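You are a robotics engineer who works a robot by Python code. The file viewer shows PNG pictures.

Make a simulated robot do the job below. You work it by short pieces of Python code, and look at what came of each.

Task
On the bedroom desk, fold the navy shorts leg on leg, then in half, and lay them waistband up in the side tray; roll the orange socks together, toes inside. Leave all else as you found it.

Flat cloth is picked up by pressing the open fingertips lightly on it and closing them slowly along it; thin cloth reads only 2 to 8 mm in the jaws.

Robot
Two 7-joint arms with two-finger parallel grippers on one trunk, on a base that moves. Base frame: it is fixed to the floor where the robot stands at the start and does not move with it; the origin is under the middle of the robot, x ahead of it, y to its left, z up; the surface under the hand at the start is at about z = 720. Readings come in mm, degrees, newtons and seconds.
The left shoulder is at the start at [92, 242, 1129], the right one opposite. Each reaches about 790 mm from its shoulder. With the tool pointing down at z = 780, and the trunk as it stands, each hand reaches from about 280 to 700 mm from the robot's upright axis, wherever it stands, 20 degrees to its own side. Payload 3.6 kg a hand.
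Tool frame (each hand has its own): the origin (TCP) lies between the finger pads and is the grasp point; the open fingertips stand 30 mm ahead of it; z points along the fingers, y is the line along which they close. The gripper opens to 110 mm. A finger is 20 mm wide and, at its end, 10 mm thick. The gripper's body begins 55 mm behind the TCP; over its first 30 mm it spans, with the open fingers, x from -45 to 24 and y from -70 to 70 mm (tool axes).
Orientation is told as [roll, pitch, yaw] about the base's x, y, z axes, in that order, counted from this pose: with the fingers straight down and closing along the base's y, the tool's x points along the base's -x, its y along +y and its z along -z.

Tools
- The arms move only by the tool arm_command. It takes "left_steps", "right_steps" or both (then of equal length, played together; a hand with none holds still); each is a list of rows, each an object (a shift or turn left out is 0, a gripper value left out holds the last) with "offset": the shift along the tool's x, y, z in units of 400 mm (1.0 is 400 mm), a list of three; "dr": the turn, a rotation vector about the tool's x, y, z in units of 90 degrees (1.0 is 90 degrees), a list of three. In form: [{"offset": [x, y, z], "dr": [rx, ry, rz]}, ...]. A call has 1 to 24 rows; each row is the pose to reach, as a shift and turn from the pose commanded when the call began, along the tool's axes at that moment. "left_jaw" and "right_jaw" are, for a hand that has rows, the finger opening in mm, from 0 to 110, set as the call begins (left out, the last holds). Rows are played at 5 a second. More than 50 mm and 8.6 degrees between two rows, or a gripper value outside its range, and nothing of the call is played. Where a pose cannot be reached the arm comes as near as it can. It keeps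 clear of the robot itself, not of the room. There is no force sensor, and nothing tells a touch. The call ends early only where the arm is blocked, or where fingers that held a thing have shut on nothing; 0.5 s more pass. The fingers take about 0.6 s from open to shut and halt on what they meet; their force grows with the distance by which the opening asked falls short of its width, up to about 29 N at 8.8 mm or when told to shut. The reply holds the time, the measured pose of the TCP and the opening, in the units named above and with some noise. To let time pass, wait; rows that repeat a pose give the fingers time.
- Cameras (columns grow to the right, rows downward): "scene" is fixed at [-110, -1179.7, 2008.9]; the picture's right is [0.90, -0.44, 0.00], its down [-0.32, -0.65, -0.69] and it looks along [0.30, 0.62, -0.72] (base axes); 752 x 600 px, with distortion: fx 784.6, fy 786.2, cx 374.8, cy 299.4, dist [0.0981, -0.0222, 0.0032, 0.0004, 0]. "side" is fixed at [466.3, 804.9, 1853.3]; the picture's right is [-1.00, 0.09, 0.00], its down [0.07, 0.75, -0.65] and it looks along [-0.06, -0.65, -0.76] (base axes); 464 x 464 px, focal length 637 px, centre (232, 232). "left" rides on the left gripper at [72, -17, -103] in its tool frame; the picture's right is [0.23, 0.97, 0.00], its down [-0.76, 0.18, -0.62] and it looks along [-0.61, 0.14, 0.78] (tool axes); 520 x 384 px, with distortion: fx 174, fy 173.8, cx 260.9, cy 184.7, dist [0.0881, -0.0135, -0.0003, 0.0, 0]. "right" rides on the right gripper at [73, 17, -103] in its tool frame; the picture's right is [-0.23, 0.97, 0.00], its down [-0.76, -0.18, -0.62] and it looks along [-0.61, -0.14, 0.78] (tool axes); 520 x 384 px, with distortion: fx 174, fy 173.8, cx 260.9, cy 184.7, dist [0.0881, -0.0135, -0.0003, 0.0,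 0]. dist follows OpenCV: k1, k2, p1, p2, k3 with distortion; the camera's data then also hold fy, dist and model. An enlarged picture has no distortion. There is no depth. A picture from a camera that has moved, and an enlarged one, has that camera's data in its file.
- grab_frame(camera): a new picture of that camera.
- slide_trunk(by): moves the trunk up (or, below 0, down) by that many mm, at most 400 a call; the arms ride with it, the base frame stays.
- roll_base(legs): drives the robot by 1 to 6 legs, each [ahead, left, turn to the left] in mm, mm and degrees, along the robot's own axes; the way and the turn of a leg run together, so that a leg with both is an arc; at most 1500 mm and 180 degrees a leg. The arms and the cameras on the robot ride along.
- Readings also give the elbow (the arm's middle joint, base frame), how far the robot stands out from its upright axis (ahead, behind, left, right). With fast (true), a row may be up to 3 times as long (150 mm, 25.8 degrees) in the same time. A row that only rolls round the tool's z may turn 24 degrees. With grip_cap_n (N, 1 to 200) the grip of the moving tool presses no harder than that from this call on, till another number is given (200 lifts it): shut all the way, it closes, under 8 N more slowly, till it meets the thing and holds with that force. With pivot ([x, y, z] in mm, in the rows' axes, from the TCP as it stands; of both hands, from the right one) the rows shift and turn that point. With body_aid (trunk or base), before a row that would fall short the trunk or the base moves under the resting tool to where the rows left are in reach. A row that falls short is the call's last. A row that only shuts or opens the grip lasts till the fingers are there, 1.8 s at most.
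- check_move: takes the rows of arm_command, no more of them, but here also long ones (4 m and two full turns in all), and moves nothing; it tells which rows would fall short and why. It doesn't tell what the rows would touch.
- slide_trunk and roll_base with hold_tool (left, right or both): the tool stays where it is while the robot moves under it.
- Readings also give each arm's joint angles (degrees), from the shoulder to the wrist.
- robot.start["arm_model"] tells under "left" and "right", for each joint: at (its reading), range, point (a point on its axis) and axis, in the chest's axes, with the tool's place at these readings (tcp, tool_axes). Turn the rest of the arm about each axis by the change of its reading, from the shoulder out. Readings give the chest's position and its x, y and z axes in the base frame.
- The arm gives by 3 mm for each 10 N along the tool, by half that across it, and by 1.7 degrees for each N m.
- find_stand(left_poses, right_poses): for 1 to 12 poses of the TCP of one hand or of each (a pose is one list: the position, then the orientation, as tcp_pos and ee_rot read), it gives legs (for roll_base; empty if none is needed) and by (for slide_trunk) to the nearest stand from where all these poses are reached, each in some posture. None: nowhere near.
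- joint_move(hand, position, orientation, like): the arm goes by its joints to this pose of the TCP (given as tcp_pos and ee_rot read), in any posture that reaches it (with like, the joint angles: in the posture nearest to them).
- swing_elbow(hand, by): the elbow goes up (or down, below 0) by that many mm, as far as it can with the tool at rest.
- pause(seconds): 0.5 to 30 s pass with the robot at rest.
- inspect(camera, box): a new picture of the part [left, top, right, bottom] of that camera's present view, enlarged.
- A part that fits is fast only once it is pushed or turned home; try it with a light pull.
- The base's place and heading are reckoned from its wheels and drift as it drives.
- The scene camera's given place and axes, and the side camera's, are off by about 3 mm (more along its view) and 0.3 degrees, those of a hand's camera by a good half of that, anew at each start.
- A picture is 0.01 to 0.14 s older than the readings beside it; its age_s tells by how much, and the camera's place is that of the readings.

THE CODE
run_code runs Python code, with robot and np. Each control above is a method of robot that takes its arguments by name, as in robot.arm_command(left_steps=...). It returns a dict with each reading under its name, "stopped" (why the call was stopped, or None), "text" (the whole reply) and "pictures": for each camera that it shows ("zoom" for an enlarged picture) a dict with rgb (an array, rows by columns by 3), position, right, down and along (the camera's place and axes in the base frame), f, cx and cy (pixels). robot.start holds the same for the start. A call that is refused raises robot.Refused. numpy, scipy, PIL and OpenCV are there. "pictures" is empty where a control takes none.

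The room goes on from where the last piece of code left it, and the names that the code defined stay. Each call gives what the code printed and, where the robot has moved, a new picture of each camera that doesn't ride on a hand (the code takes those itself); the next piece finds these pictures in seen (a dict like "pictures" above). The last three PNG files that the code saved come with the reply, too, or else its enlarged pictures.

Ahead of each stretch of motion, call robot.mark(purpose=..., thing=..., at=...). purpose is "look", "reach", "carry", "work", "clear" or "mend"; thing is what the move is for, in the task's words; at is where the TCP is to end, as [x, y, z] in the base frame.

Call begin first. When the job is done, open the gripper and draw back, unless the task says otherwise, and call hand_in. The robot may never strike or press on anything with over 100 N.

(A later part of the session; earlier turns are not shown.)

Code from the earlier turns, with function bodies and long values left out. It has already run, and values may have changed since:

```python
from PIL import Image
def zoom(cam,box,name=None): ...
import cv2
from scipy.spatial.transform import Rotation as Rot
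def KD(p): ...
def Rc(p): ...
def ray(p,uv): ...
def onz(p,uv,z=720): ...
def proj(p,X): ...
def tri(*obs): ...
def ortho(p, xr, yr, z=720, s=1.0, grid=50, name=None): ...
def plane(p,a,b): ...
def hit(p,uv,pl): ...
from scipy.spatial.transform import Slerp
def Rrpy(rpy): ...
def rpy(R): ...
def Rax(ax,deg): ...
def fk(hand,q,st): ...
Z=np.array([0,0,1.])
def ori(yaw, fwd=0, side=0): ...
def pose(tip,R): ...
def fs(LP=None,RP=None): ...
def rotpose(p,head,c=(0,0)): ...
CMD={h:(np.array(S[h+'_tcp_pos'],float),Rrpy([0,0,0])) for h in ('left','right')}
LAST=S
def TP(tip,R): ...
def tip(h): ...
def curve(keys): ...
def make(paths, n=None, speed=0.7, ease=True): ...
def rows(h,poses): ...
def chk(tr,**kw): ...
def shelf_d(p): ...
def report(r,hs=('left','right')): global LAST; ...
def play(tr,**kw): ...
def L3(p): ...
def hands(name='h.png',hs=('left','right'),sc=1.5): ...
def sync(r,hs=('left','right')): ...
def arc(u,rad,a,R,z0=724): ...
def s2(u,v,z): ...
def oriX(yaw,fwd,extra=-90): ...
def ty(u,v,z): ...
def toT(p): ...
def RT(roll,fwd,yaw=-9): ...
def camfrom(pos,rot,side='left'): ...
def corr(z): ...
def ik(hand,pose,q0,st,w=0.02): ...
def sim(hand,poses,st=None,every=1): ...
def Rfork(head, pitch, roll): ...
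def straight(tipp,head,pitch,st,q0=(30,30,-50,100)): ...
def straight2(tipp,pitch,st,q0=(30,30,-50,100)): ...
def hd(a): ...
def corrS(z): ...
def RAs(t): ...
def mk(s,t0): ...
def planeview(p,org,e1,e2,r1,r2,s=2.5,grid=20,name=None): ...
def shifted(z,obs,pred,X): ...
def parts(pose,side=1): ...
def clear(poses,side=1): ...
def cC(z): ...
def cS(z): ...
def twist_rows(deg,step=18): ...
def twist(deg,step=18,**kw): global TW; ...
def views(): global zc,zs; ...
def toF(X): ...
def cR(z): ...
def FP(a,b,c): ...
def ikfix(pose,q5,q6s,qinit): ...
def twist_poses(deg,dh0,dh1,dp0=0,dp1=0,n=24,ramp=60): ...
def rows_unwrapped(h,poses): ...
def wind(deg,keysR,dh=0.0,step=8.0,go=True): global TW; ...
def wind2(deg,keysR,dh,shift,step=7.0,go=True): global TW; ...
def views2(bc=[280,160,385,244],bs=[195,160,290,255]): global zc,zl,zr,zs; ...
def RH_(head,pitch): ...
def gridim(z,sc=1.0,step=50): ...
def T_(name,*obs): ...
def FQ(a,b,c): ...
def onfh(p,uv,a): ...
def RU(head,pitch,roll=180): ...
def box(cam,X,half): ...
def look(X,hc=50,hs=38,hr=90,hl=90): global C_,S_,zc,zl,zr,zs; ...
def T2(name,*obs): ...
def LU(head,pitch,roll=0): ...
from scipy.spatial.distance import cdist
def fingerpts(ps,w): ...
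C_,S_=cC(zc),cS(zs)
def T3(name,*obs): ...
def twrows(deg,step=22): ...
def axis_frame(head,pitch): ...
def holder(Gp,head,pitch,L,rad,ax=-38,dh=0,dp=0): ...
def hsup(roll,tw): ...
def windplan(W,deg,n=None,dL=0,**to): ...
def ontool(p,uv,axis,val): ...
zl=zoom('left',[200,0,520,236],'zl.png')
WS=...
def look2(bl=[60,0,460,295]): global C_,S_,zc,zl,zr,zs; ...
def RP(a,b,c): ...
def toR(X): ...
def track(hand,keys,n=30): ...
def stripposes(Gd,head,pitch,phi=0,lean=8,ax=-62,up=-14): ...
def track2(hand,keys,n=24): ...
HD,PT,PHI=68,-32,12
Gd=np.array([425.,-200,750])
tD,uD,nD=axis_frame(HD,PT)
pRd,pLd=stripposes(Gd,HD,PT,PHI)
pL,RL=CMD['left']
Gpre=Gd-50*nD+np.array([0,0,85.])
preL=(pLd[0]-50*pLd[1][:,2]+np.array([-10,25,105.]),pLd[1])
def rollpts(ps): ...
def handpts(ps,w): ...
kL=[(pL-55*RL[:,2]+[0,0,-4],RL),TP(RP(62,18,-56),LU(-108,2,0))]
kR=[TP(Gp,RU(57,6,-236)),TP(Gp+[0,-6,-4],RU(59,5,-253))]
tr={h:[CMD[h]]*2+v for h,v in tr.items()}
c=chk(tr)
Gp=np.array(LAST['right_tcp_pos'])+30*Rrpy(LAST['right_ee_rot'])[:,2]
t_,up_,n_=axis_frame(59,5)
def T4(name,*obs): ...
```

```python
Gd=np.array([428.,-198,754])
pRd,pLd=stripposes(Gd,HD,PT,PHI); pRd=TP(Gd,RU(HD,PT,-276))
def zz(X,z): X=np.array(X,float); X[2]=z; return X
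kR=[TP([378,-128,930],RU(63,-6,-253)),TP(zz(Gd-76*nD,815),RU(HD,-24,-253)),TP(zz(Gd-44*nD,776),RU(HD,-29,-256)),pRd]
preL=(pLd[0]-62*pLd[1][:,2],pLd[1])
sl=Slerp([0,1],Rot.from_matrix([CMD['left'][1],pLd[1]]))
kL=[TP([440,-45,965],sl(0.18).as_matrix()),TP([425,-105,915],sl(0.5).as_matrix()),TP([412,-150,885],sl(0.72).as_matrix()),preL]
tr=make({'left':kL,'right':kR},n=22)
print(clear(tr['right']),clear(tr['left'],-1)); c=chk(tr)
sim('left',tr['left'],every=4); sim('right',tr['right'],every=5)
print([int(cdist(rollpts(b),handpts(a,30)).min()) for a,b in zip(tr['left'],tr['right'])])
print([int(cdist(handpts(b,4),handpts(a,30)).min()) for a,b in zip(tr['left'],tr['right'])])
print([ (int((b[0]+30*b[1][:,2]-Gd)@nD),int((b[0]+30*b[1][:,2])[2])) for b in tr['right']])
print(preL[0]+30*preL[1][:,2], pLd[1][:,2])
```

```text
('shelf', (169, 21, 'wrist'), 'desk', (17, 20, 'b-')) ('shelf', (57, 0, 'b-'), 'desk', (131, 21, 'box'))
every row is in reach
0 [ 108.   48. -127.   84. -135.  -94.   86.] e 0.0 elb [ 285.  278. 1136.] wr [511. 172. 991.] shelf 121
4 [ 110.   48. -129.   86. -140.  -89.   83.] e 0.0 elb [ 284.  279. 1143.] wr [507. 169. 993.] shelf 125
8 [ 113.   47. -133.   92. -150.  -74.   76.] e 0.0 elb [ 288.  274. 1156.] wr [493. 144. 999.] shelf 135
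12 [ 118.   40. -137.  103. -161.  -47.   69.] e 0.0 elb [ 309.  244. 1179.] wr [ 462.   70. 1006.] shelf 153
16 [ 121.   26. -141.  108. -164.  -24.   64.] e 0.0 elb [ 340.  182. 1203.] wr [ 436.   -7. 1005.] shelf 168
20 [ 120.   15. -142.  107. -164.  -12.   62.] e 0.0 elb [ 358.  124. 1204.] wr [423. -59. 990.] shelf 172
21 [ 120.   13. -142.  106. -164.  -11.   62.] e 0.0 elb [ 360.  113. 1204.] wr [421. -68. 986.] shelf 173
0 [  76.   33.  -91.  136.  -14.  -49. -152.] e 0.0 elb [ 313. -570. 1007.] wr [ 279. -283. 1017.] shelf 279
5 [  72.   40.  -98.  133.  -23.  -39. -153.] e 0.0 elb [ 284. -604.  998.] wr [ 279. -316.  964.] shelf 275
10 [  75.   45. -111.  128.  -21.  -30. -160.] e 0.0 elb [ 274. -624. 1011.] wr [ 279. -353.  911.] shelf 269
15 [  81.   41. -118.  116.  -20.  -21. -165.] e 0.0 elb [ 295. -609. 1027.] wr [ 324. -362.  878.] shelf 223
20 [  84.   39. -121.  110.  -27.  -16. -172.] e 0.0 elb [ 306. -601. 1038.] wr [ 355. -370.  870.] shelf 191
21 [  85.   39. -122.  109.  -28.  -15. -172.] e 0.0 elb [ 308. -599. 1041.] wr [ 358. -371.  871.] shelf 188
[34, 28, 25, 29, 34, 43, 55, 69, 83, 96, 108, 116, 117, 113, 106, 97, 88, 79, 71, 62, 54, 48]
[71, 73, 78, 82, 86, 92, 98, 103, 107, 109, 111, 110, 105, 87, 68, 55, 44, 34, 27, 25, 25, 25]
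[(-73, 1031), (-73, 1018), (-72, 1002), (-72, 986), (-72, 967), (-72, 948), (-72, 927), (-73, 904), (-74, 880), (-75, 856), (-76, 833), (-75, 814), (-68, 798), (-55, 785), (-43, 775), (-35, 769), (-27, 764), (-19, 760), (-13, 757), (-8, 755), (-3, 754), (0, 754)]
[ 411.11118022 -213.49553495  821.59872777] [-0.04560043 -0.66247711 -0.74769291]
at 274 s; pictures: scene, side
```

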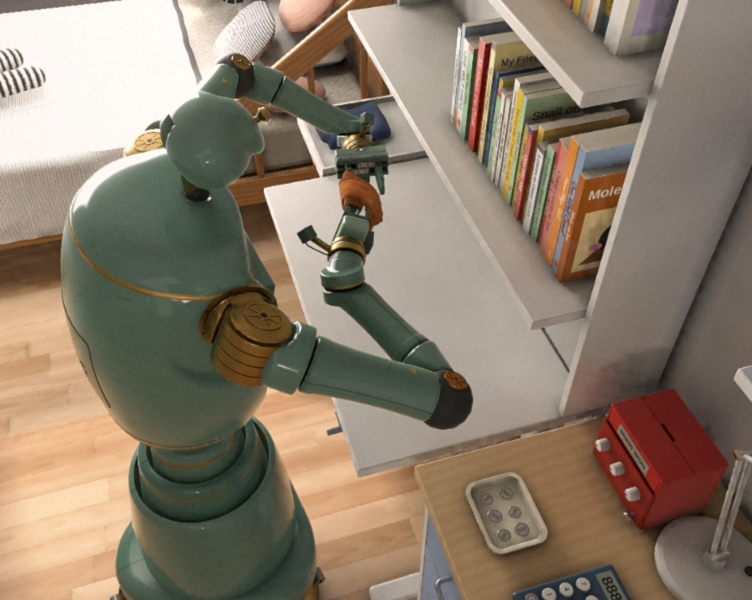

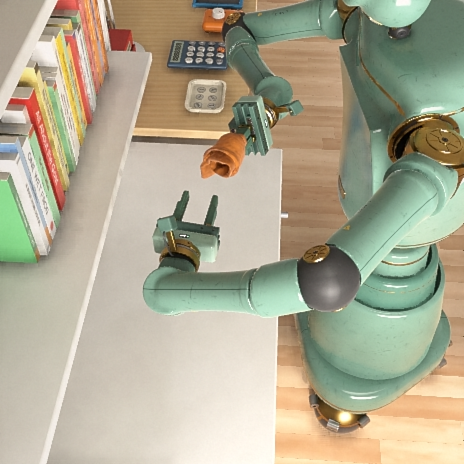

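```python
kR=[TP([374,-128,930],RU(63,-6,-253)),TP(zz(Gd-84*nD,812),RU(HD,-24,-253)),TP(zz(Gd-64*nD,785),RU(HD,-27,-253)),TP(zz(Gd-36*nD,775),RU(HD,-29,-257)),pRd]
kL=[TP([442,-42,968],sl(0.18).as_matrix()),TP([425,-105,915],sl(0.5).as_matrix()),TP([418,-128,900],sl(0.61).as_matrix()),TP([412,-155,882],sl(0.73).as_matrix()),preL]
tr=make({'left':kL,'right':kR},n=23); print(clear(tr['right']),clear(tr['left'],-1)); c=chk(tr)
print([ (int((b[0]+30*b[1][:,2]-Gd)@nD),int((b[0]+30*b[1][:,2])[2])) for b in tr['right']])
print(min(int(cdist(handpts(b,4),handpts(a,30)).min()) for a,b in zip(tr['left'],tr['right'])))
if 'every row' in c['text']:
    robot.mark(purpose='carry',thing='orange socks: set the roll on the desk',at=L3(pRd[0]))
    r=play(tr,left_jaw=32)
look(Gd+[0,0,5],hc=55,hs=40,hr=110,hl=110)
```

```text
('shelf', (169, 21, 'wrist'), 'desk', (17, 22, 'b-')) ('shelf', (57, 0, 'b-'), 'desk', (131, 22, 'box'))
every row is in reach
[(-73, 1032), (-73, 1019), (-74, 1005), (-74, 989), (-74, 972), (-75, 953), (-76, 934), (-77, 913), (-79, 891), (-81, 868), (-83, 846), (-84, 824), (-81, 804), (-66, 786), (-50, 779), (-35, 774), (-26, 770), (-17, 766), (-10, 762), (-5, 760), (-2, 757), (0, 755), (0, 754)]
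25
left tcp [ 411.6 -192.7  844.4] rot [-13.0, 39.9, 65.8] tip [ 410.1 -212.6  822. ] err [-0.9  0.9  0.4] [ 0.   0.2 -0.2] w 31.7 elb [359.9, 104.1, 1212.0] q [121.3, 11.1, -144.8, 106.1, -148.2, -12.1, 48.5]
right tcp [ 418.9 -221.3  770.6] rot [57.8, -5.1, -18.9] tip [ 428.5 -197.7  754.7] err [0.4 0.3 0.7] [-0.1  0.  -0.1] w 3.5 elb [318.0, -591.1, 1054.9] q [88.9, 36.6, -127.2, 109.2, -36.3, -18.3, -159.5]
t 278.9 base [-30.0, -184.2, 0.2] chest [42.9, -182.8, 1133.5]
["left joints allow a turn about the tool's z of: [230.0, -130.0]", "right joints allow a turn about the tool's z of: [360.0, -40.0]"]
at 279 s; pictures: scene, side, z2.png, zs.png, zl.png
```

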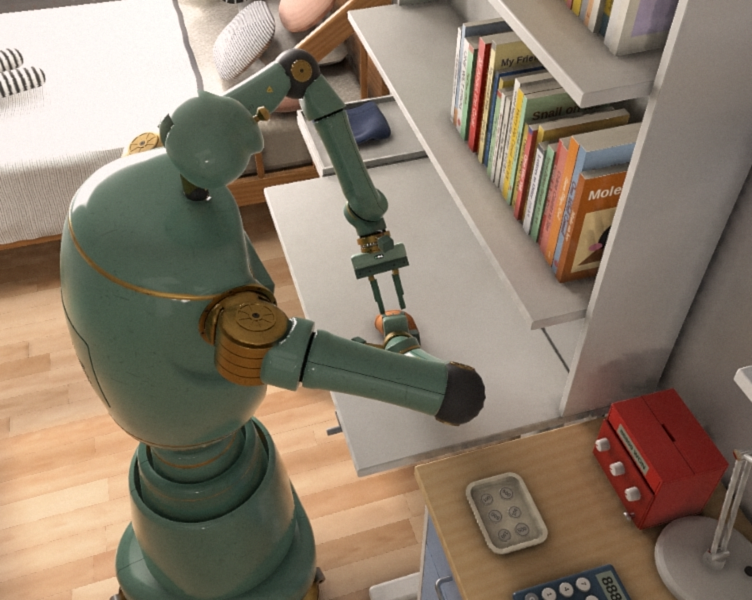

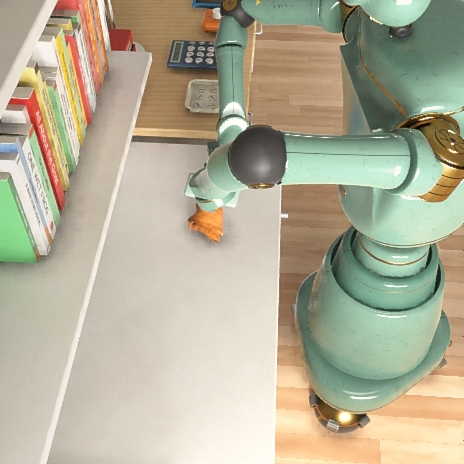

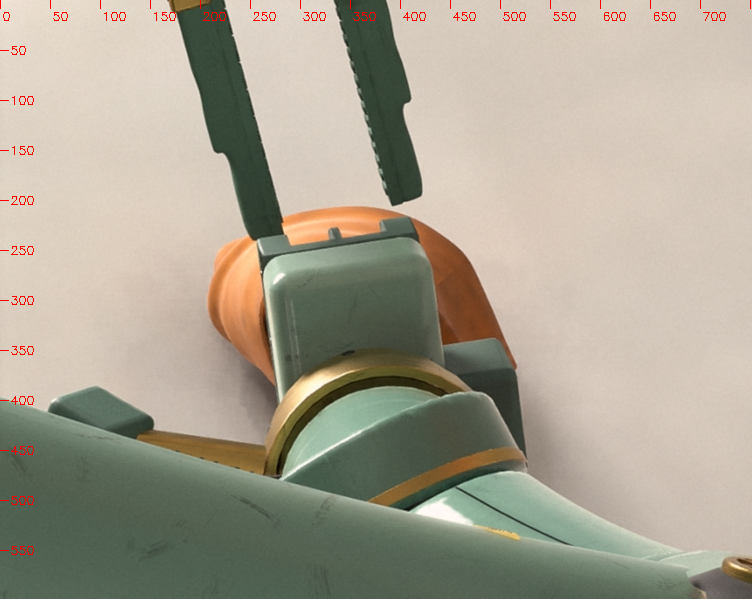

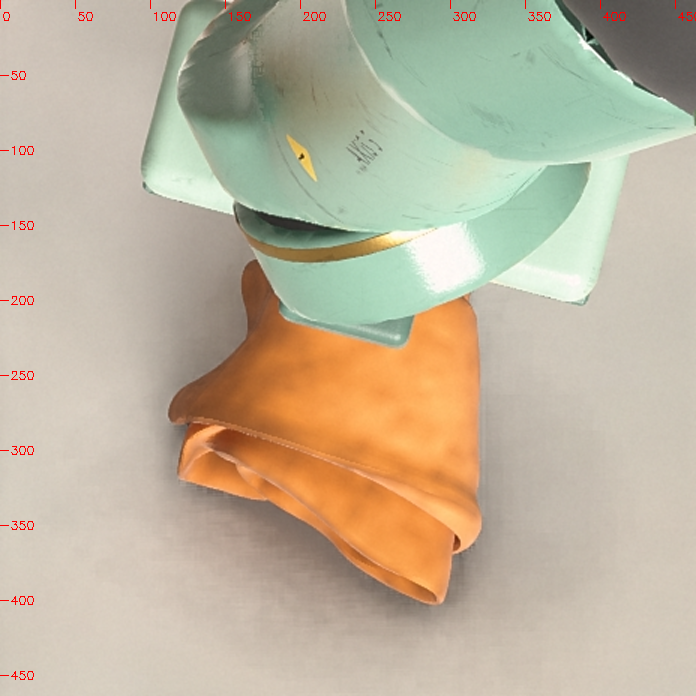

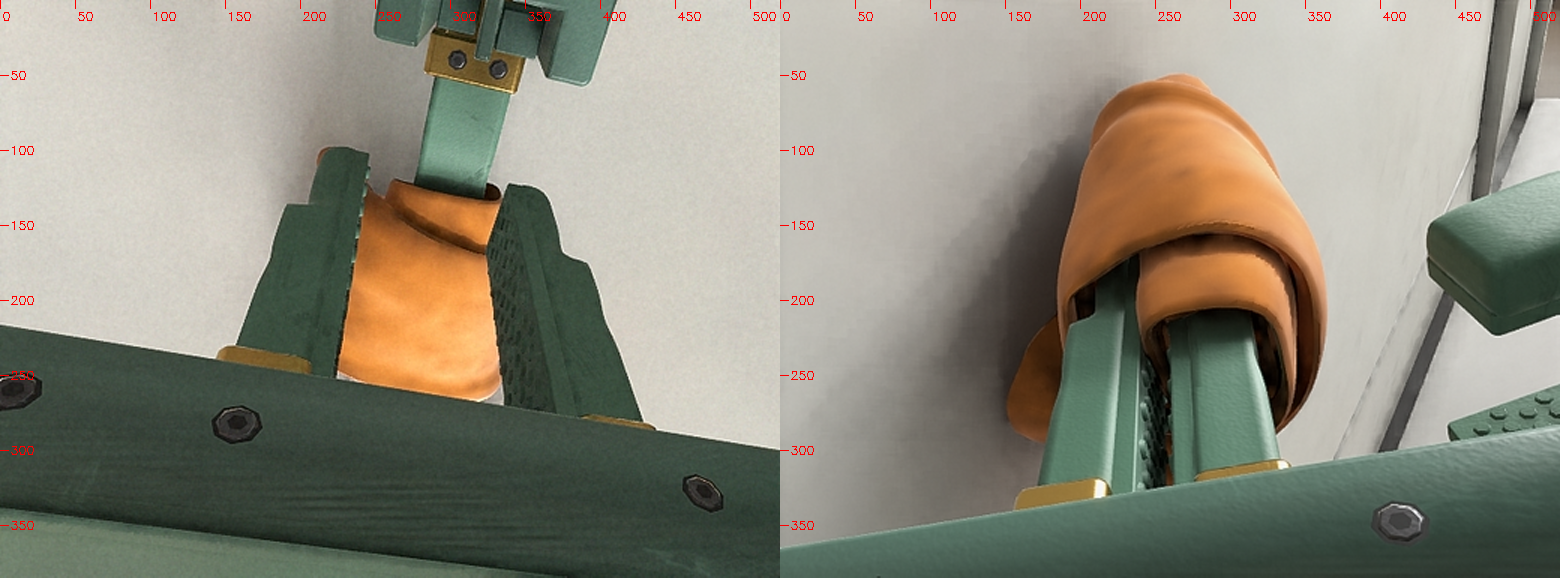

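```python
pl=np.array(LAST['left_tcp_pos']);Rl=Rrpy(LAST['left_ee_rot']); pr=np.array(LAST['right_tcp_pos']);Rr=Rrpy(LAST['right_ee_rot'])
print('right y in world',Rr[:,1].round(2),'x',Rr[:,0].round(2))
sg=1 if Rr[2,1]>0 else -1
for nm_,uv in (('brass L',(283,50)),('brass R',(344,62)),('finger L top',(288,53)),('finger R top',(338,63)),('finger L low',(278,123)),('finger R low',(325,131)),('cloth edge L',(261,120)),('cloth edge R',(333,133))):
    o,d=ray(zl,uv); oo=Rr.T@(o-pr); dd=Rr.T@d; t=(sg*16-oo[1])/dd[1]; X=o+t*d
    print(nm_,'right tool',(oo+t*dd-[0,0,30]).round(1),' left tool',(Rl.T@(X-pl)-[0,0,30]).round(1))
print('left tip in right tool',(Rr.T@(pl+30*Rl[:,2]-pr)-[0,0,30]).round(1),'dir',(Rr.T@Rl[:,2]).round(2),'y',(Rr.T@Rl[:,1]).round(2))
im=zl['rgb'].copy()
for a in(-10.5,10.5):
    for z_ in(-45,-60,-75):
        u=proj(zl,pr+Rr@[a,sg*16,30+z_]); cv2.circle(im,(int(u[0]),int(u[1])),2,(255,0,0),-1)
Image.fromarray(cv2.resize(im,None,fx=2,fy=2,interpolation=cv2.INTER_CUBIC)).save('a.png')
zr2=zoom('right',[170,130,330,290],'zr.png')
```

```text
right y in world [0.1  0.53 0.84] x [-0.94  0.32 -0.09]
brass L right tool [ -3.   16.  -74.9]  left tool [17.  -6.4 34.5]
brass R right tool [ 21.6  16.  -76.2]  left tool [18.6 18.  32.3]
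finger L top right tool [ -0.8  16.  -74.3]  left tool [16.4 -4.3 34.2]
finger R top right tool [ 19.4  16.  -75.3]  left tool [17.7 15.9 32.4]
finger L low right tool [  1.5  16.  -45.2]  left tool [-12.3  -1.9  29.9]
finger R low right tool [ 22.   16.  -46.7]  left tool [-10.5  18.4  28.1]
cloth edge L right tool [ -5.9  16.  -44.7]  left tool [-12.9  -9.3  30.6]
cloth edge R right tool [ 25.6  16.  -46.7]  left tool [-10.5  22.   27.8]
left tip in right tool [  6.6  47.  -53.2] dir [-0.1  -0.99 -0.14] y [ 0.99 -0.1  -0.  ]
at 279 s; pictures: a.png, zr.png
```

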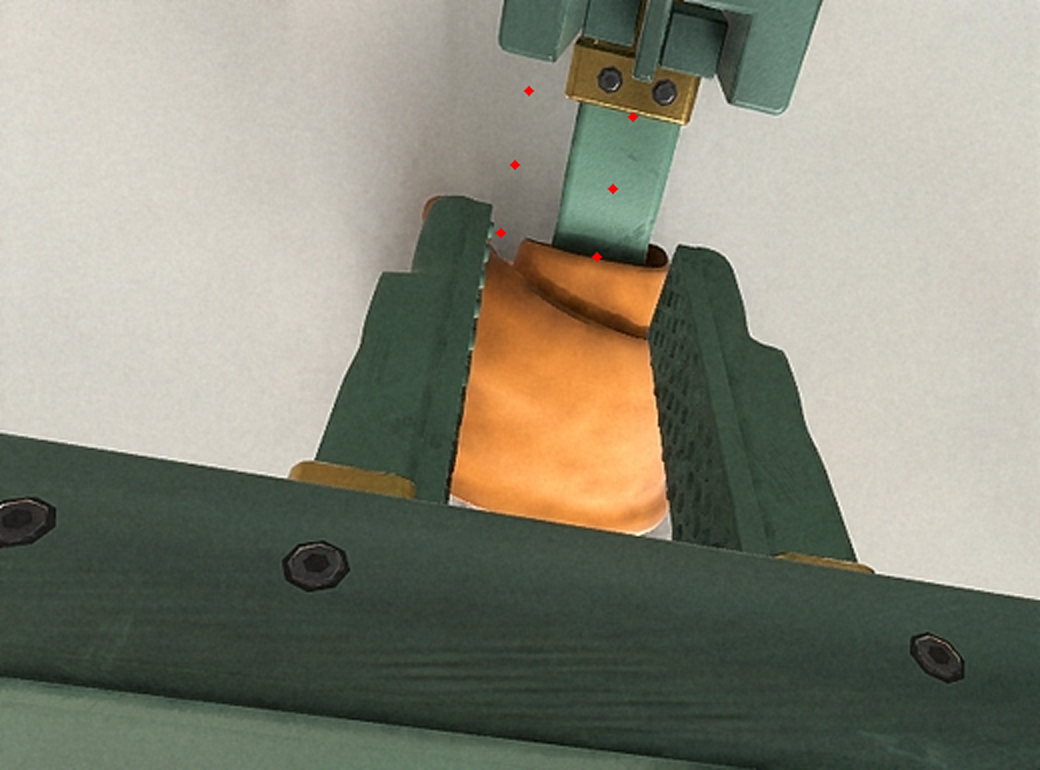

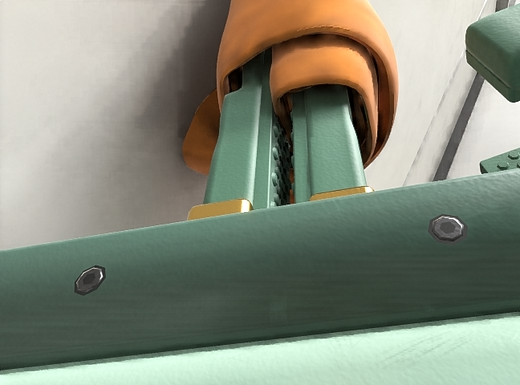

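```python
sync(LAST,('left',)); pl,Rl=CMD['left']; tl=tip('left')
Rn=Rl@Rax(Z,-4)
kL=[TP(tl+Rl@[2.5,8.6,18],Rn),TP(tl+Rl@[2.5,8.6,61],Rn)]
kR=[TP(Gd,RU(HD,PT,-281)),TP(Gd,RU(HD,PT,-281))]
tr=make({'left':kL,'right':kR},n=8); c=chk(tr); print(clear(tr['right']))
print([(Rl.T@(p+30*R[:,2]-tl)).round(1).tolist() for p,R in tr['left']])
if 'every row' in c['text']:
    robot.mark(purpose='reach',thing='orange socks: fingers behind the roll',at=L3(kL[-1][0]))
    r=play(tr)
look(Gd+[-10,-25,15],hc=55,hs=40,hr=100,hl=90)
```

```text
every row is in reach
('shelf', (169, 0, 'wrist'), 'desk', (17, 0, 'b-'))
[[0.8, 2.6, 3.2], [1.7, 5.8, 8.3], [2.4, 8.2, 15.1], [2.6, 8.9, 23.5], [2.6, 9.2, 33.3], [2.6, 9.2, 43.7], [2.6, 8.9, 53.4], [2.5, 8.6, 61.0]]
left tcp [ 400.  -232.5  798.4] rot [-9.8, 40.7, 71.1] tip [ 398.6 -252.4  776. ] err [ 0.5  0.  -0.5] [-0.  -0.1  0.2] w 31.7 elb [372.2, 74.8, 1163.0] q [111.7, 6.0, -141.3, 100.4, -146.5, -5.6, 46.6]
right tcp [ 418.  -221.1  770.1] rot [57.6, -9.4, -16.2] tip [ 427.6 -197.5  754.2] err [-0.5  0.5  0.2] [ 0.1 -0.1 -0.1] w 3.5 elb [320.0, -588.8, 1058.1] q [89.6, 36.2, -128.4, 109.3, -38.3, -19.2, -161.5]
t 281.2 base [-30.0, -184.2, 0.2] chest [42.8, -182.7, 1133.5]
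["left joints allow a turn about the tool's z of: [230.0, -160.0]", "right joints allow a turn about the tool's z of: [360.0, -40.0]"]
at 281 s; pictures: scene, side, z2.png, zs.png, zl.png
```

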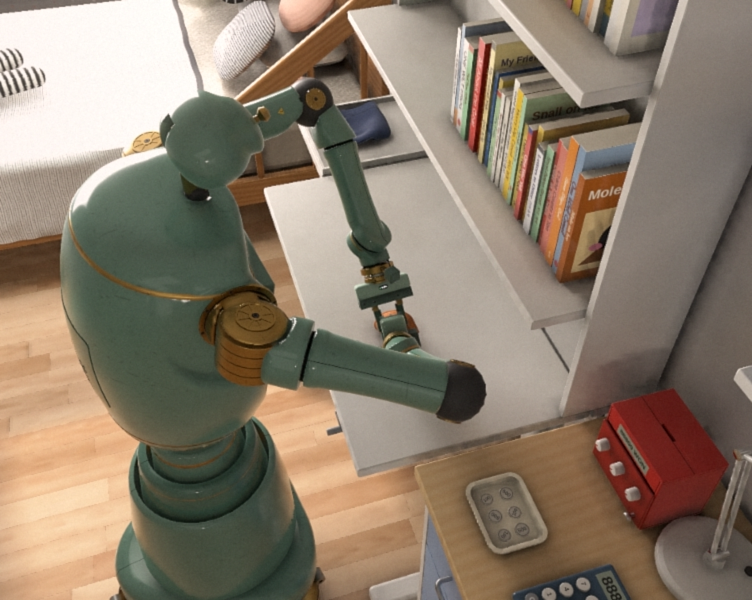

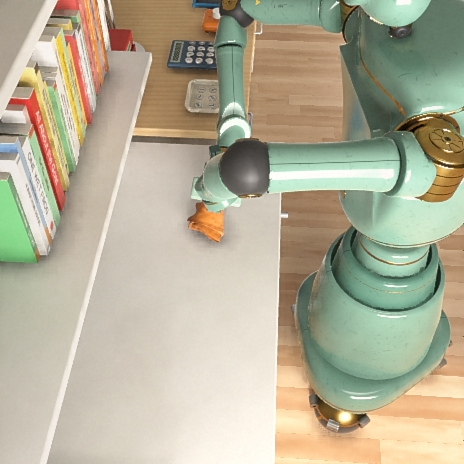

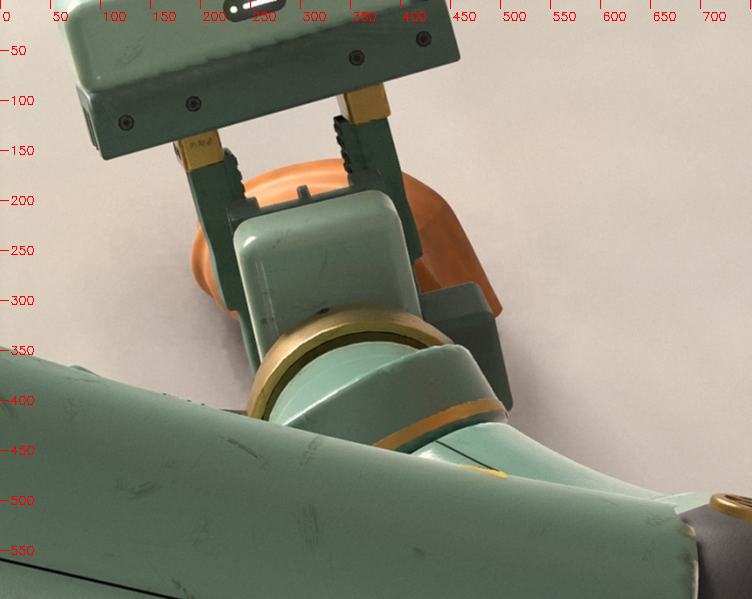

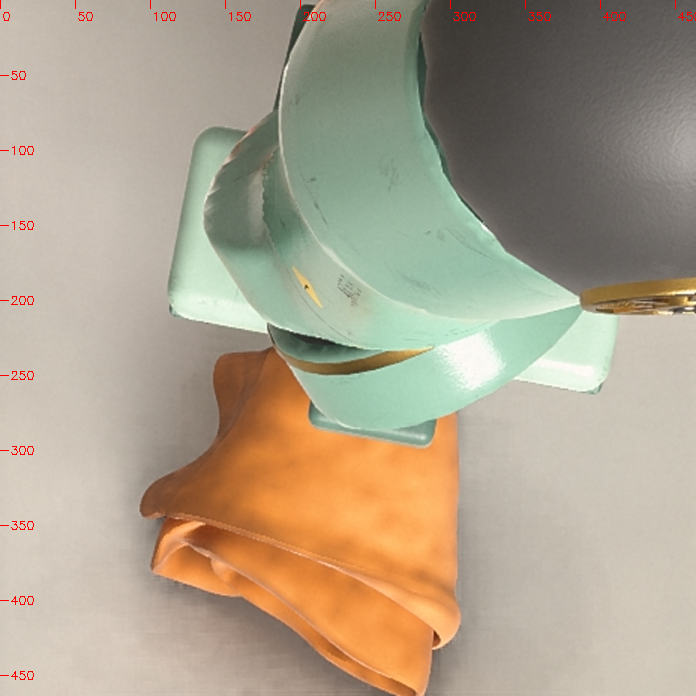

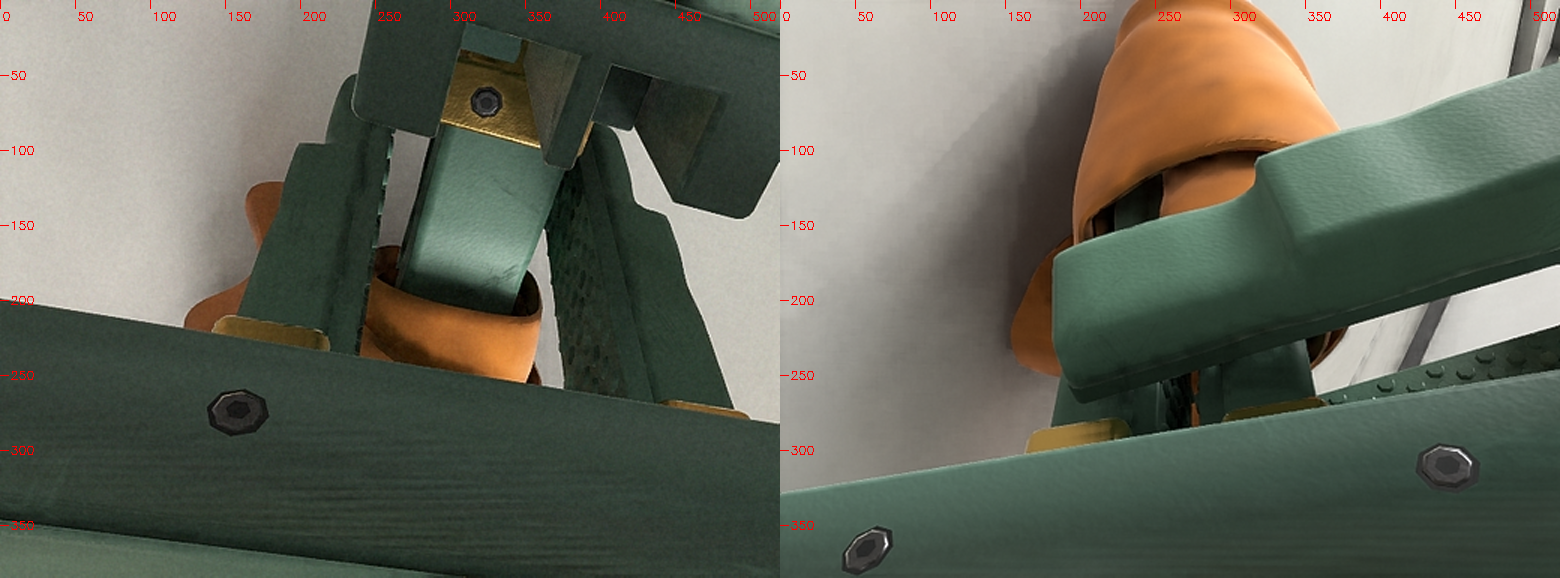

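```python
pl=np.array(LAST['left_tcp_pos']);Rl=Rrpy(LAST['left_ee_rot']); pr=np.array(LAST['right_tcp_pos']);Rr=Rrpy(LAST['right_ee_rot'])
for nm_,uv in (('finger L top',(293,84)),('finger R top',(376,112)),('finger L low',(269,190)),('finger R low',(343,206)),('cloth L',(251,183)),('cloth R',(360,208))):
    o,d=ray(zl,uv); oo=Rr.T@(o-pr); dd=Rr.T@d; t=(16-oo[1])/dd[1]; X=o+t*d
    print(nm_,'right tool',(oo+t*dd-[0,0,30]).round(1),' left tool',(Rl.T@(X-pl)-[0,0,30]).round(1))
print('right axes in left tool',(Rl.T@Rr).round(2))
tg=(CMD['right'][0]-30*CMD['right'][1][:,2],CMD['right'][1])
c=chk(make({'right':[(CMD['right'][0]-75*CMD['right'][1][:,2],CMD['right'][1])]},n=8))
```

```text
finger L top right tool [ -1.6  16.  -74.9]  left tool [ 15.7  -9.7 -26.7]
finger R top right tool [ 19.4  16.  -73.8]  left tool [ 13.1  11.1 -27.2]
finger L low right tool [  0.4  16.  -45.4]  left tool [-13.6  -9.9 -30.9]
finger R low right tool [ 20.4  16.  -46.1]  left tool [-14.4  10.1 -31.2]
cloth L right tool [ -4.6  16.  -46.2]  left tool [-12.5 -14.8 -30.7]
cloth R right tool [ 25.   16.  -46.7]  left tool [-14.   14.7 -31.1]
right axes in left tool [[-0.07  0.14 -0.99]
 [ 1.   -0.01 -0.07]
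 [-0.02 -0.99 -0.14]]
every row is in reach
at 281 s; pictures: scene, side
```

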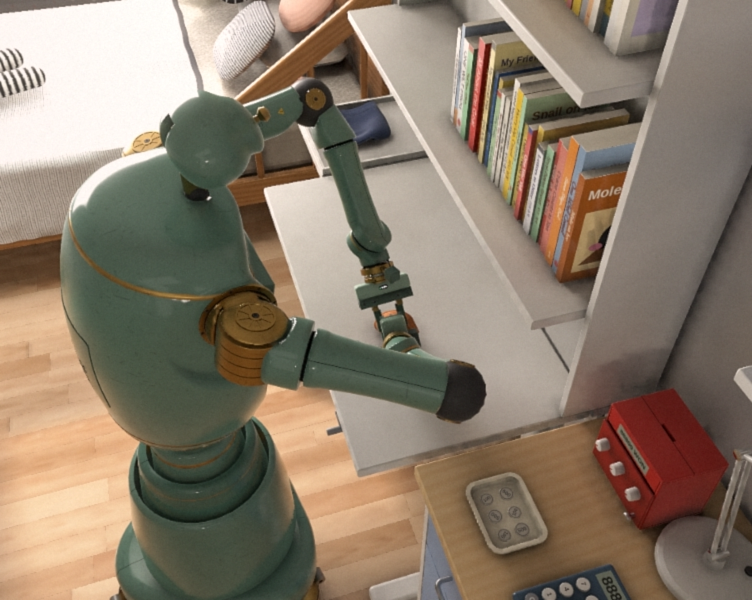

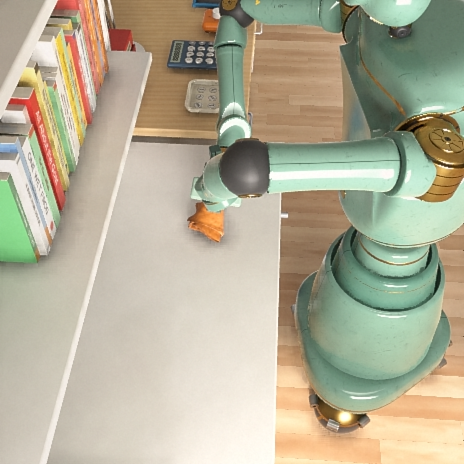

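```python
pR,RR=CMD['right']
tg=(pR-30*RR[:,2],RR)
seq=[CMD['right']]*2+make({'right':[tg]},n=7)['right']
tr={'right':seq,'left':[CMD['left']]*len(seq)}
robot.mark(purpose='clear',thing='orange socks: slide the right fingers out of the roll',at=L3(tg[0]))
r=play(tr,left_jaw=23.5,right_jaw=8)
look(Gd+[-10,-25,15],hc=55,hs=40,hr=110,hl=90)
```

```text
right tcp [ 409.7 -244.8  786.1] rot [57.5, -9.4, -16.0] tip [ 419.2 -221.2  770.2] err [0.8 0.4 0.3] [-0.  -0.1  0.1] w 7.0 elb [307.1, -612.1, 1072.9] q [92.5, 41.4, -129.9, 114.0, -39.8, -17.8, -162.2]
left tcp [ 399.1 -232.8  798.7] rot [-9.7, 40.5, 70.8] tip [ 397.6 -252.6  776.2] err [-0.4 -0.3 -0.2] [ 0.2 -0.1 -0.1] w 24.0 elb [372.1, 74.0, 1165.3] q [112.0, 5.7, -141.6, 100.5, -146.2, -5.9, 46.6]
t 284.0 base [-30.0, -184.2, 0.2] chest [42.8, -182.9, 1133.5]
["left joints allow a turn about the tool's z of: [230.0, -160.0]", "right joints allow a turn about the tool's z of: [360.0, -40.0]"]
at 284 s; pictures: scene, side, z2.png, zs.png, zl.png
```

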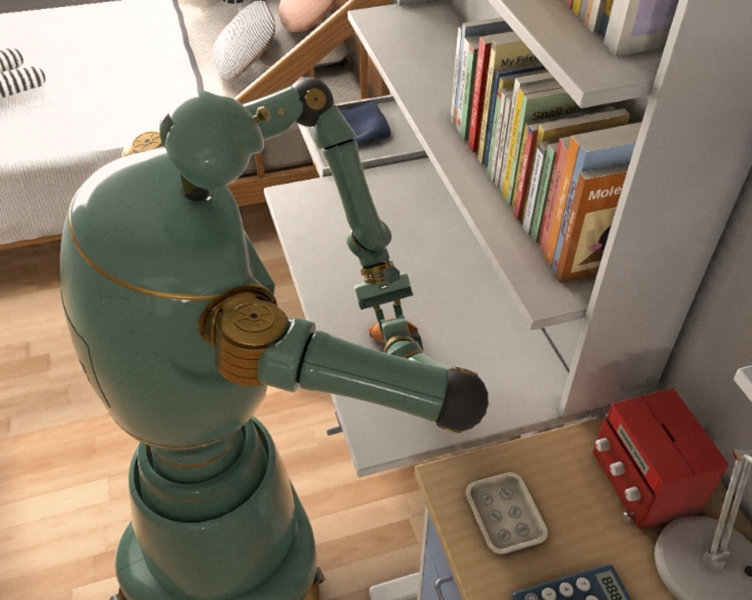

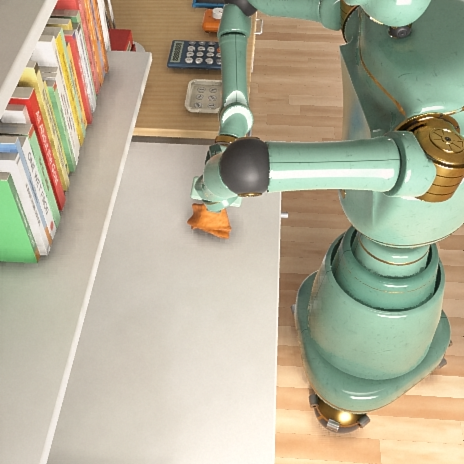

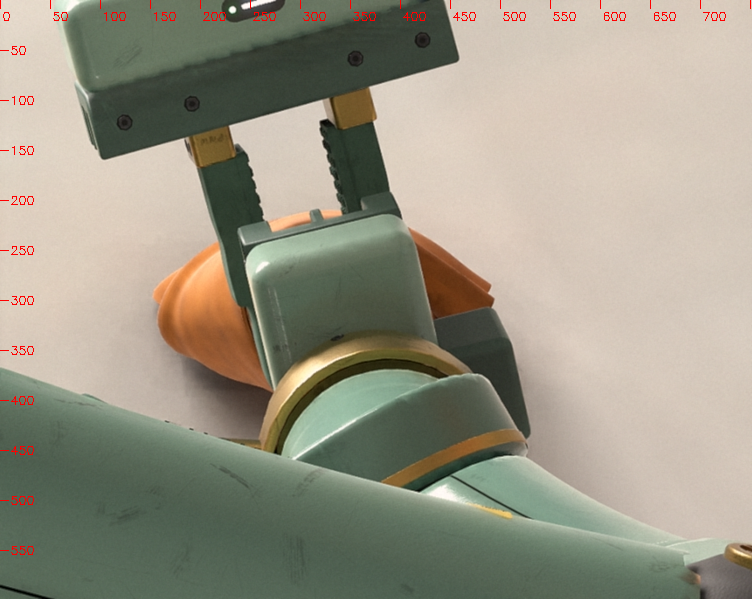

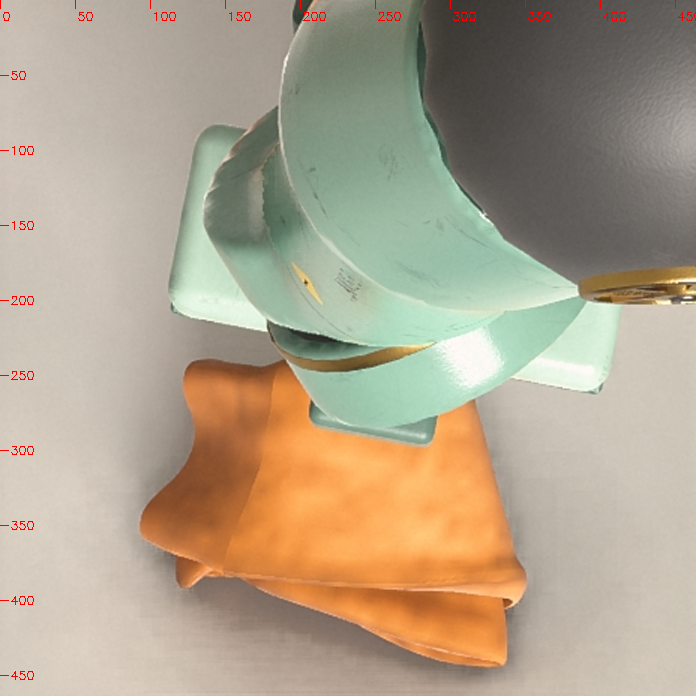

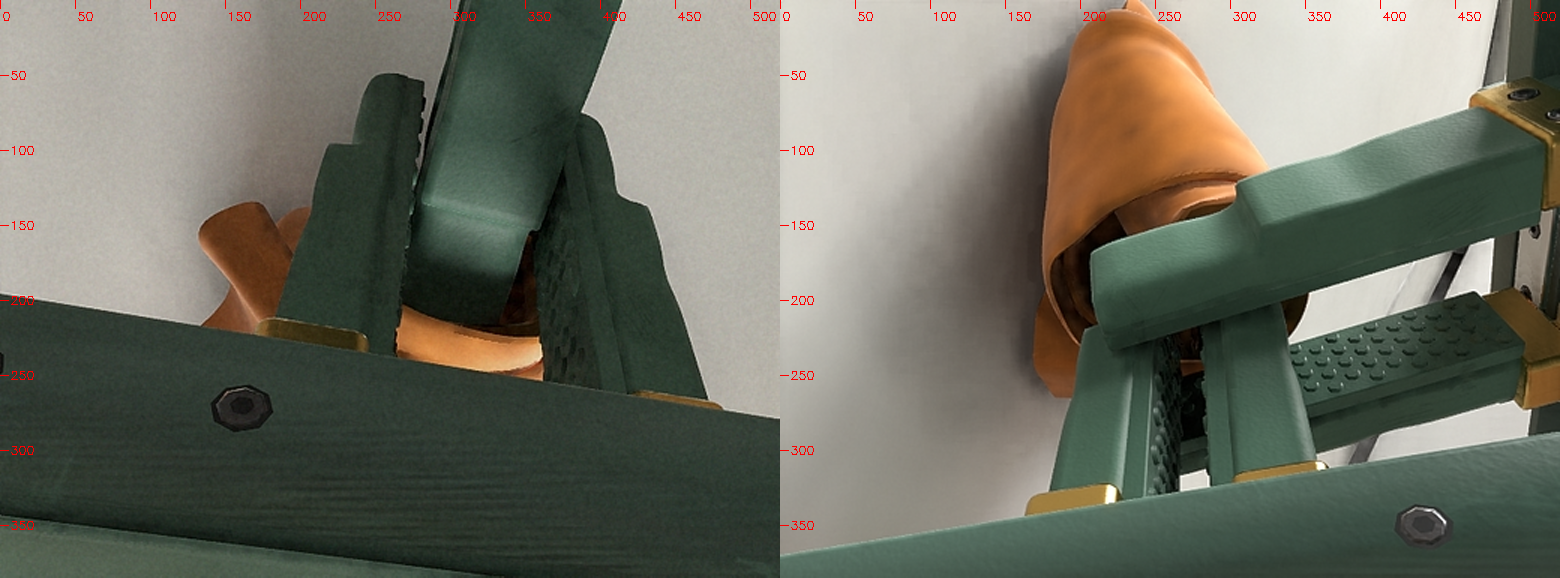

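```python
pR,RR=CMD['right']; pL,RL=CMD['left']; dn=np.array([0,0,-15.])
kR=[(pR-8*RR[:,2]+dn*0.9,RR),(pR-24*RR[:,2]+dn,RR),(pR-50*RR[:,2]+dn,RR)]
kL=[(pL+dn*0.9,RL),(pL+dn+2*RR[:,2],RL),(pL+dn+3*RR[:,2],RL)]
tr=make({'right':kR,'left':kL},n=10); print(clear(tr['right'])); c=chk(tr)
if 'every row' in c['text']:
    robot.mark(purpose='clear',thing='orange socks: slide the right fingers out of the roll',at=L3(kR[-1][0]))
    r=play(tr)
look(Gd+[-5,-10,-10],hc=55,hs=40,hr=110,hl=100)
```

```text
('shelf', (167, 9, 'box'), 'desk', (24, 2, 'b-'))
every row is in reach
right tcp [ 392.8 -283.9  797.9] rot [57.5, -9.3, -16.0] tip [ 402.3 -260.3  782. ] err [-0.3  0.6  0.6] [-0.   0.   0.1] w 7.4 elb [275.1, -650.1, 1082.0] q [93.6, 50.6, -130.6, 119.1, -45.5, -13.7, -163.2]
left tcp [ 401.1 -230.6  782.5] rot [-9.8, 40.6, 70.9] tip [ 399.6 -250.5  760.1] err [ 0.6 -0.4  0.2] [ 0.1 -0.1  0. ] w 23.4 elb [372.9, 75.1, 1149.1] q [109.2, 6.0, -141.6, 98.4, -146.6, -5.9, 45.0]
t 286.2 base [-30.0, -184.2, 0.2] chest [42.7, -183.0, 1133.5]
["left joints allow a turn about the tool's z of: [230.0, -160.0]", "right joints allow a turn about the tool's z of: [360.0, -30.0]"]
at 286 s; pictures: scene, side, z2.png, zs.png, zl.png
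```

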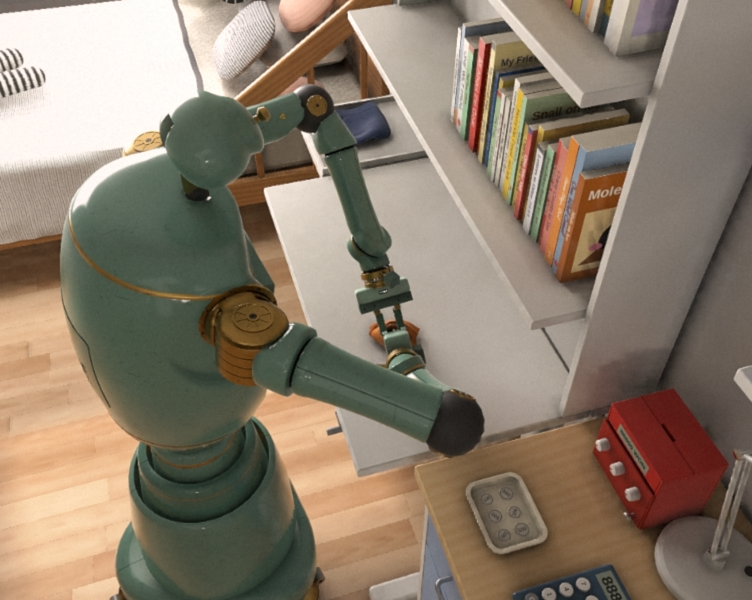

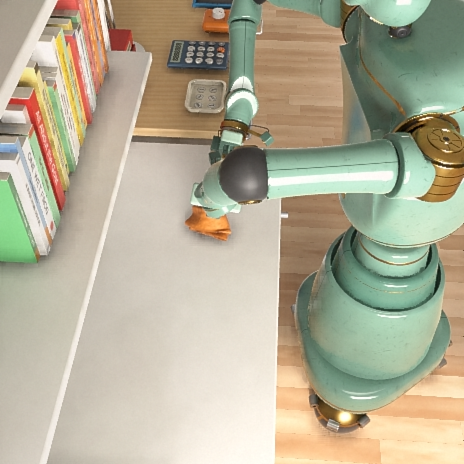

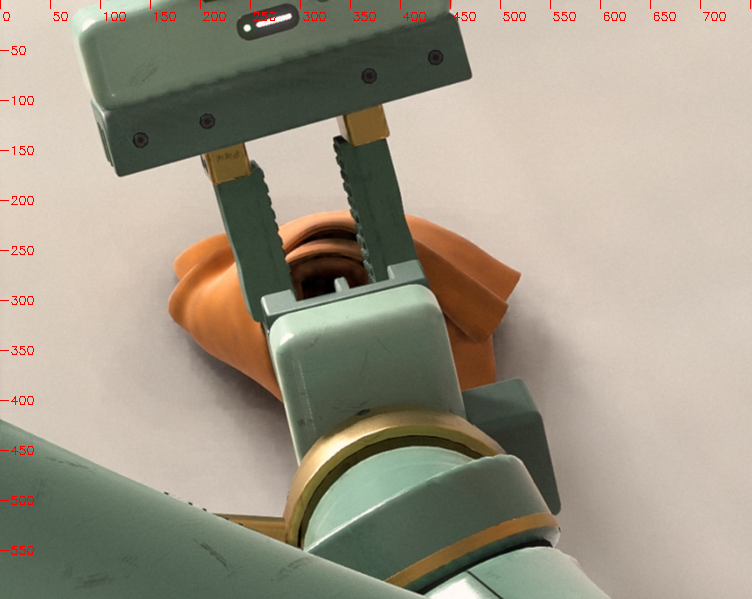

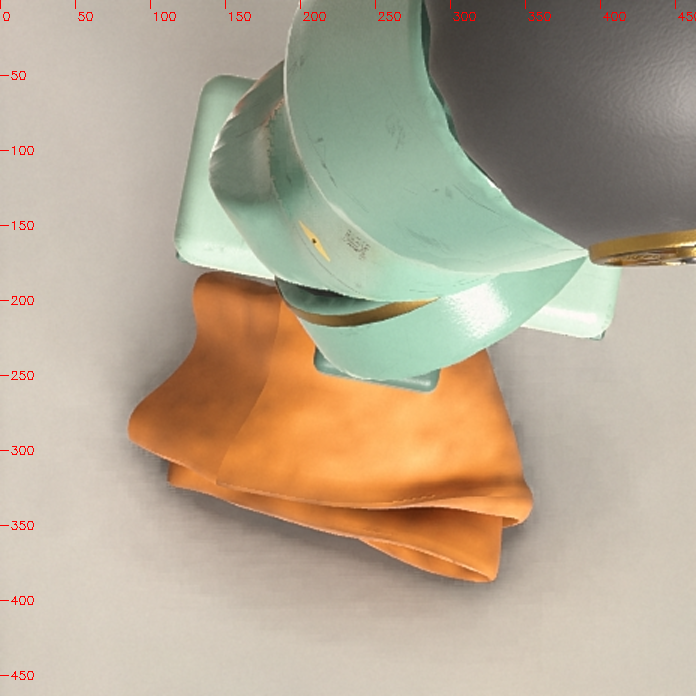

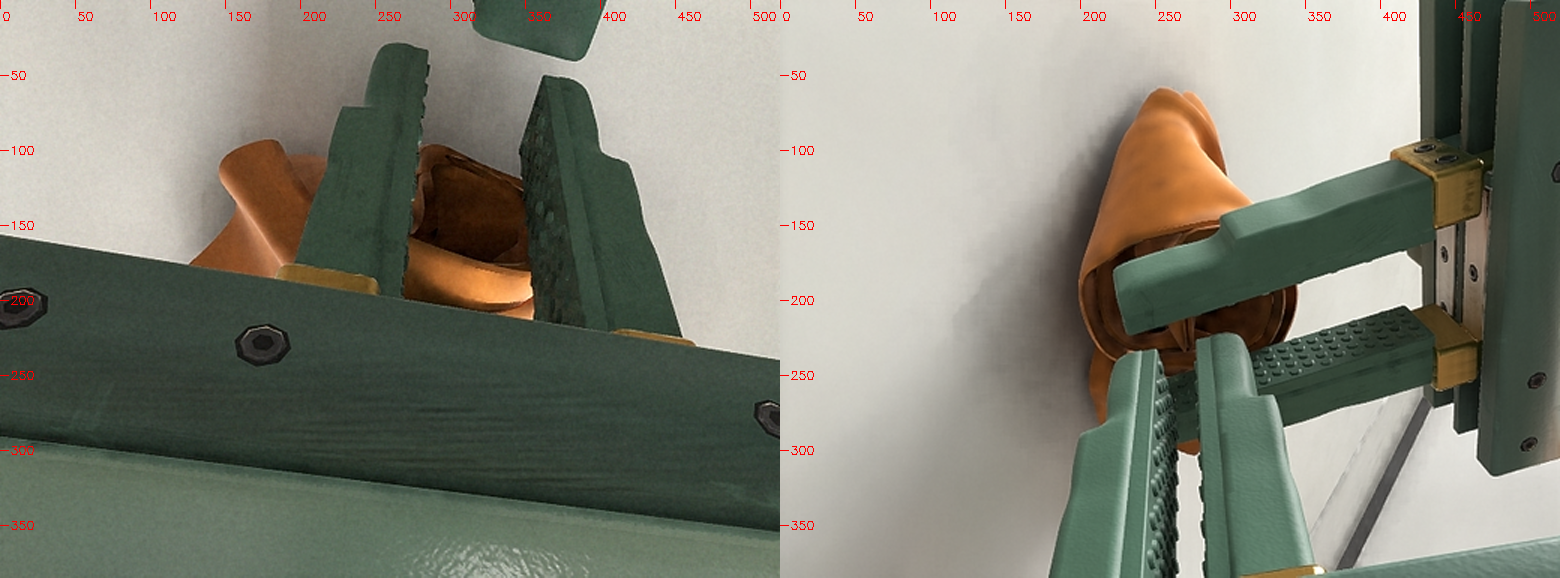

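```python
pR,RR=CMD['right']; pL,RL=CMD['left']; bk=-hd(HD)
kR=[(pR-45*RR[:,2]+[0,0,5],RR),TP([362,-335,845],RU(66,-36,-262)),TP([350,-365,880],RU(58,-45,-215))]
kL=[(pL+15*bk+[0,0,2],RL),(pL+16*bk-45*RL[:,2]+[0,0,6],RL),TP([420,-150,880],Rax(Z,8)@RL)]
tr=make({'right':kR,'left':kL},n=13); print(clear(tr['right']),clear(tr['left'],-1)); c=chk(tr); sim('right',tr['right'],every=6); sim('left',tr['left'],every=6)
print([int(cdist(handpts(b,20),handpts(a,40)).min()) for a,b in zip(tr['left'],tr['right'])])
if 'every row' in c['text']:
    robot.mark(purpose='clear',thing='orange socks: draw both hands back',at=L3(kL[-1][0]))
    r=play(tr,right_jaw=50)
look([425,-200,735],hc=55,hs=36,hr=90,hl=100)
```

```text
('shelf', (149, 12, 'b+'), 'desk', (61, 0, 'b-')) ('shelf', (97, 12, 'b-'), 'desk', (69, 0, 'box'))
left hand would fall short: row 13 (row 13: joint 3, 5 at its end (1 is at the shoulder); short by 6.0 mm and 0.0 degrees; another posture of the arm reaches the last pose; with body_aid the robot looks for a place from which the rows are in reach)
right hand would fall short: row 5, 6, 7, 8, 9, 10, 11, 12, 13 (row 5: joint 3, 7 at its end (1 is at the shoulder); short by 13.0 mm and 6.0 degrees; the last pose is in reach with the trunk moved by 50.0 mm; with body_aid the robot looks for a place from which the rows are in reach)
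0 [  96.   56. -131.  122.  -47.  -10. -164.] e 0.0 elb [ 254. -670. 1093.] wr [ 325. -454.  914.] shelf 207
6 [ 117.   73. -147.  138.   -7.  -11. -172.] e 22.4 elb [ 172. -718. 1134.] wr [ 272. -498.  975.] shelf 253
12 [ 128.   75. -147.  144.   47.  -28. -172.] e 19.2 elb [ 163. -721. 1151.] wr [ 272. -484. 1025.] shelf 255
0 [ 109.    5. -141.   98. -146.   -5.   45.] e 0.0 elb [ 373.   68. 1148.] wr [ 407. -114.  925.] shelf 180
6 [ 122.   13. -143.  110. -145.   -7.   47.] e 0.0 elb [ 358.  114. 1213.] wr [405. -65. 990.] shelf 189
12 [ 132.   24. -147.  117. -164.  -11.   70.] e 1.8 elb [ 324.  172. 1256.] wr [ 410.   -4. 1043.] shelf 193
[27, 48, 69, 88, 103, 116, 131, 146, 161, 174, 187, 197, 205]
at 286 s; pictures: scene, side, z2.png, zs.png, zl.png
```

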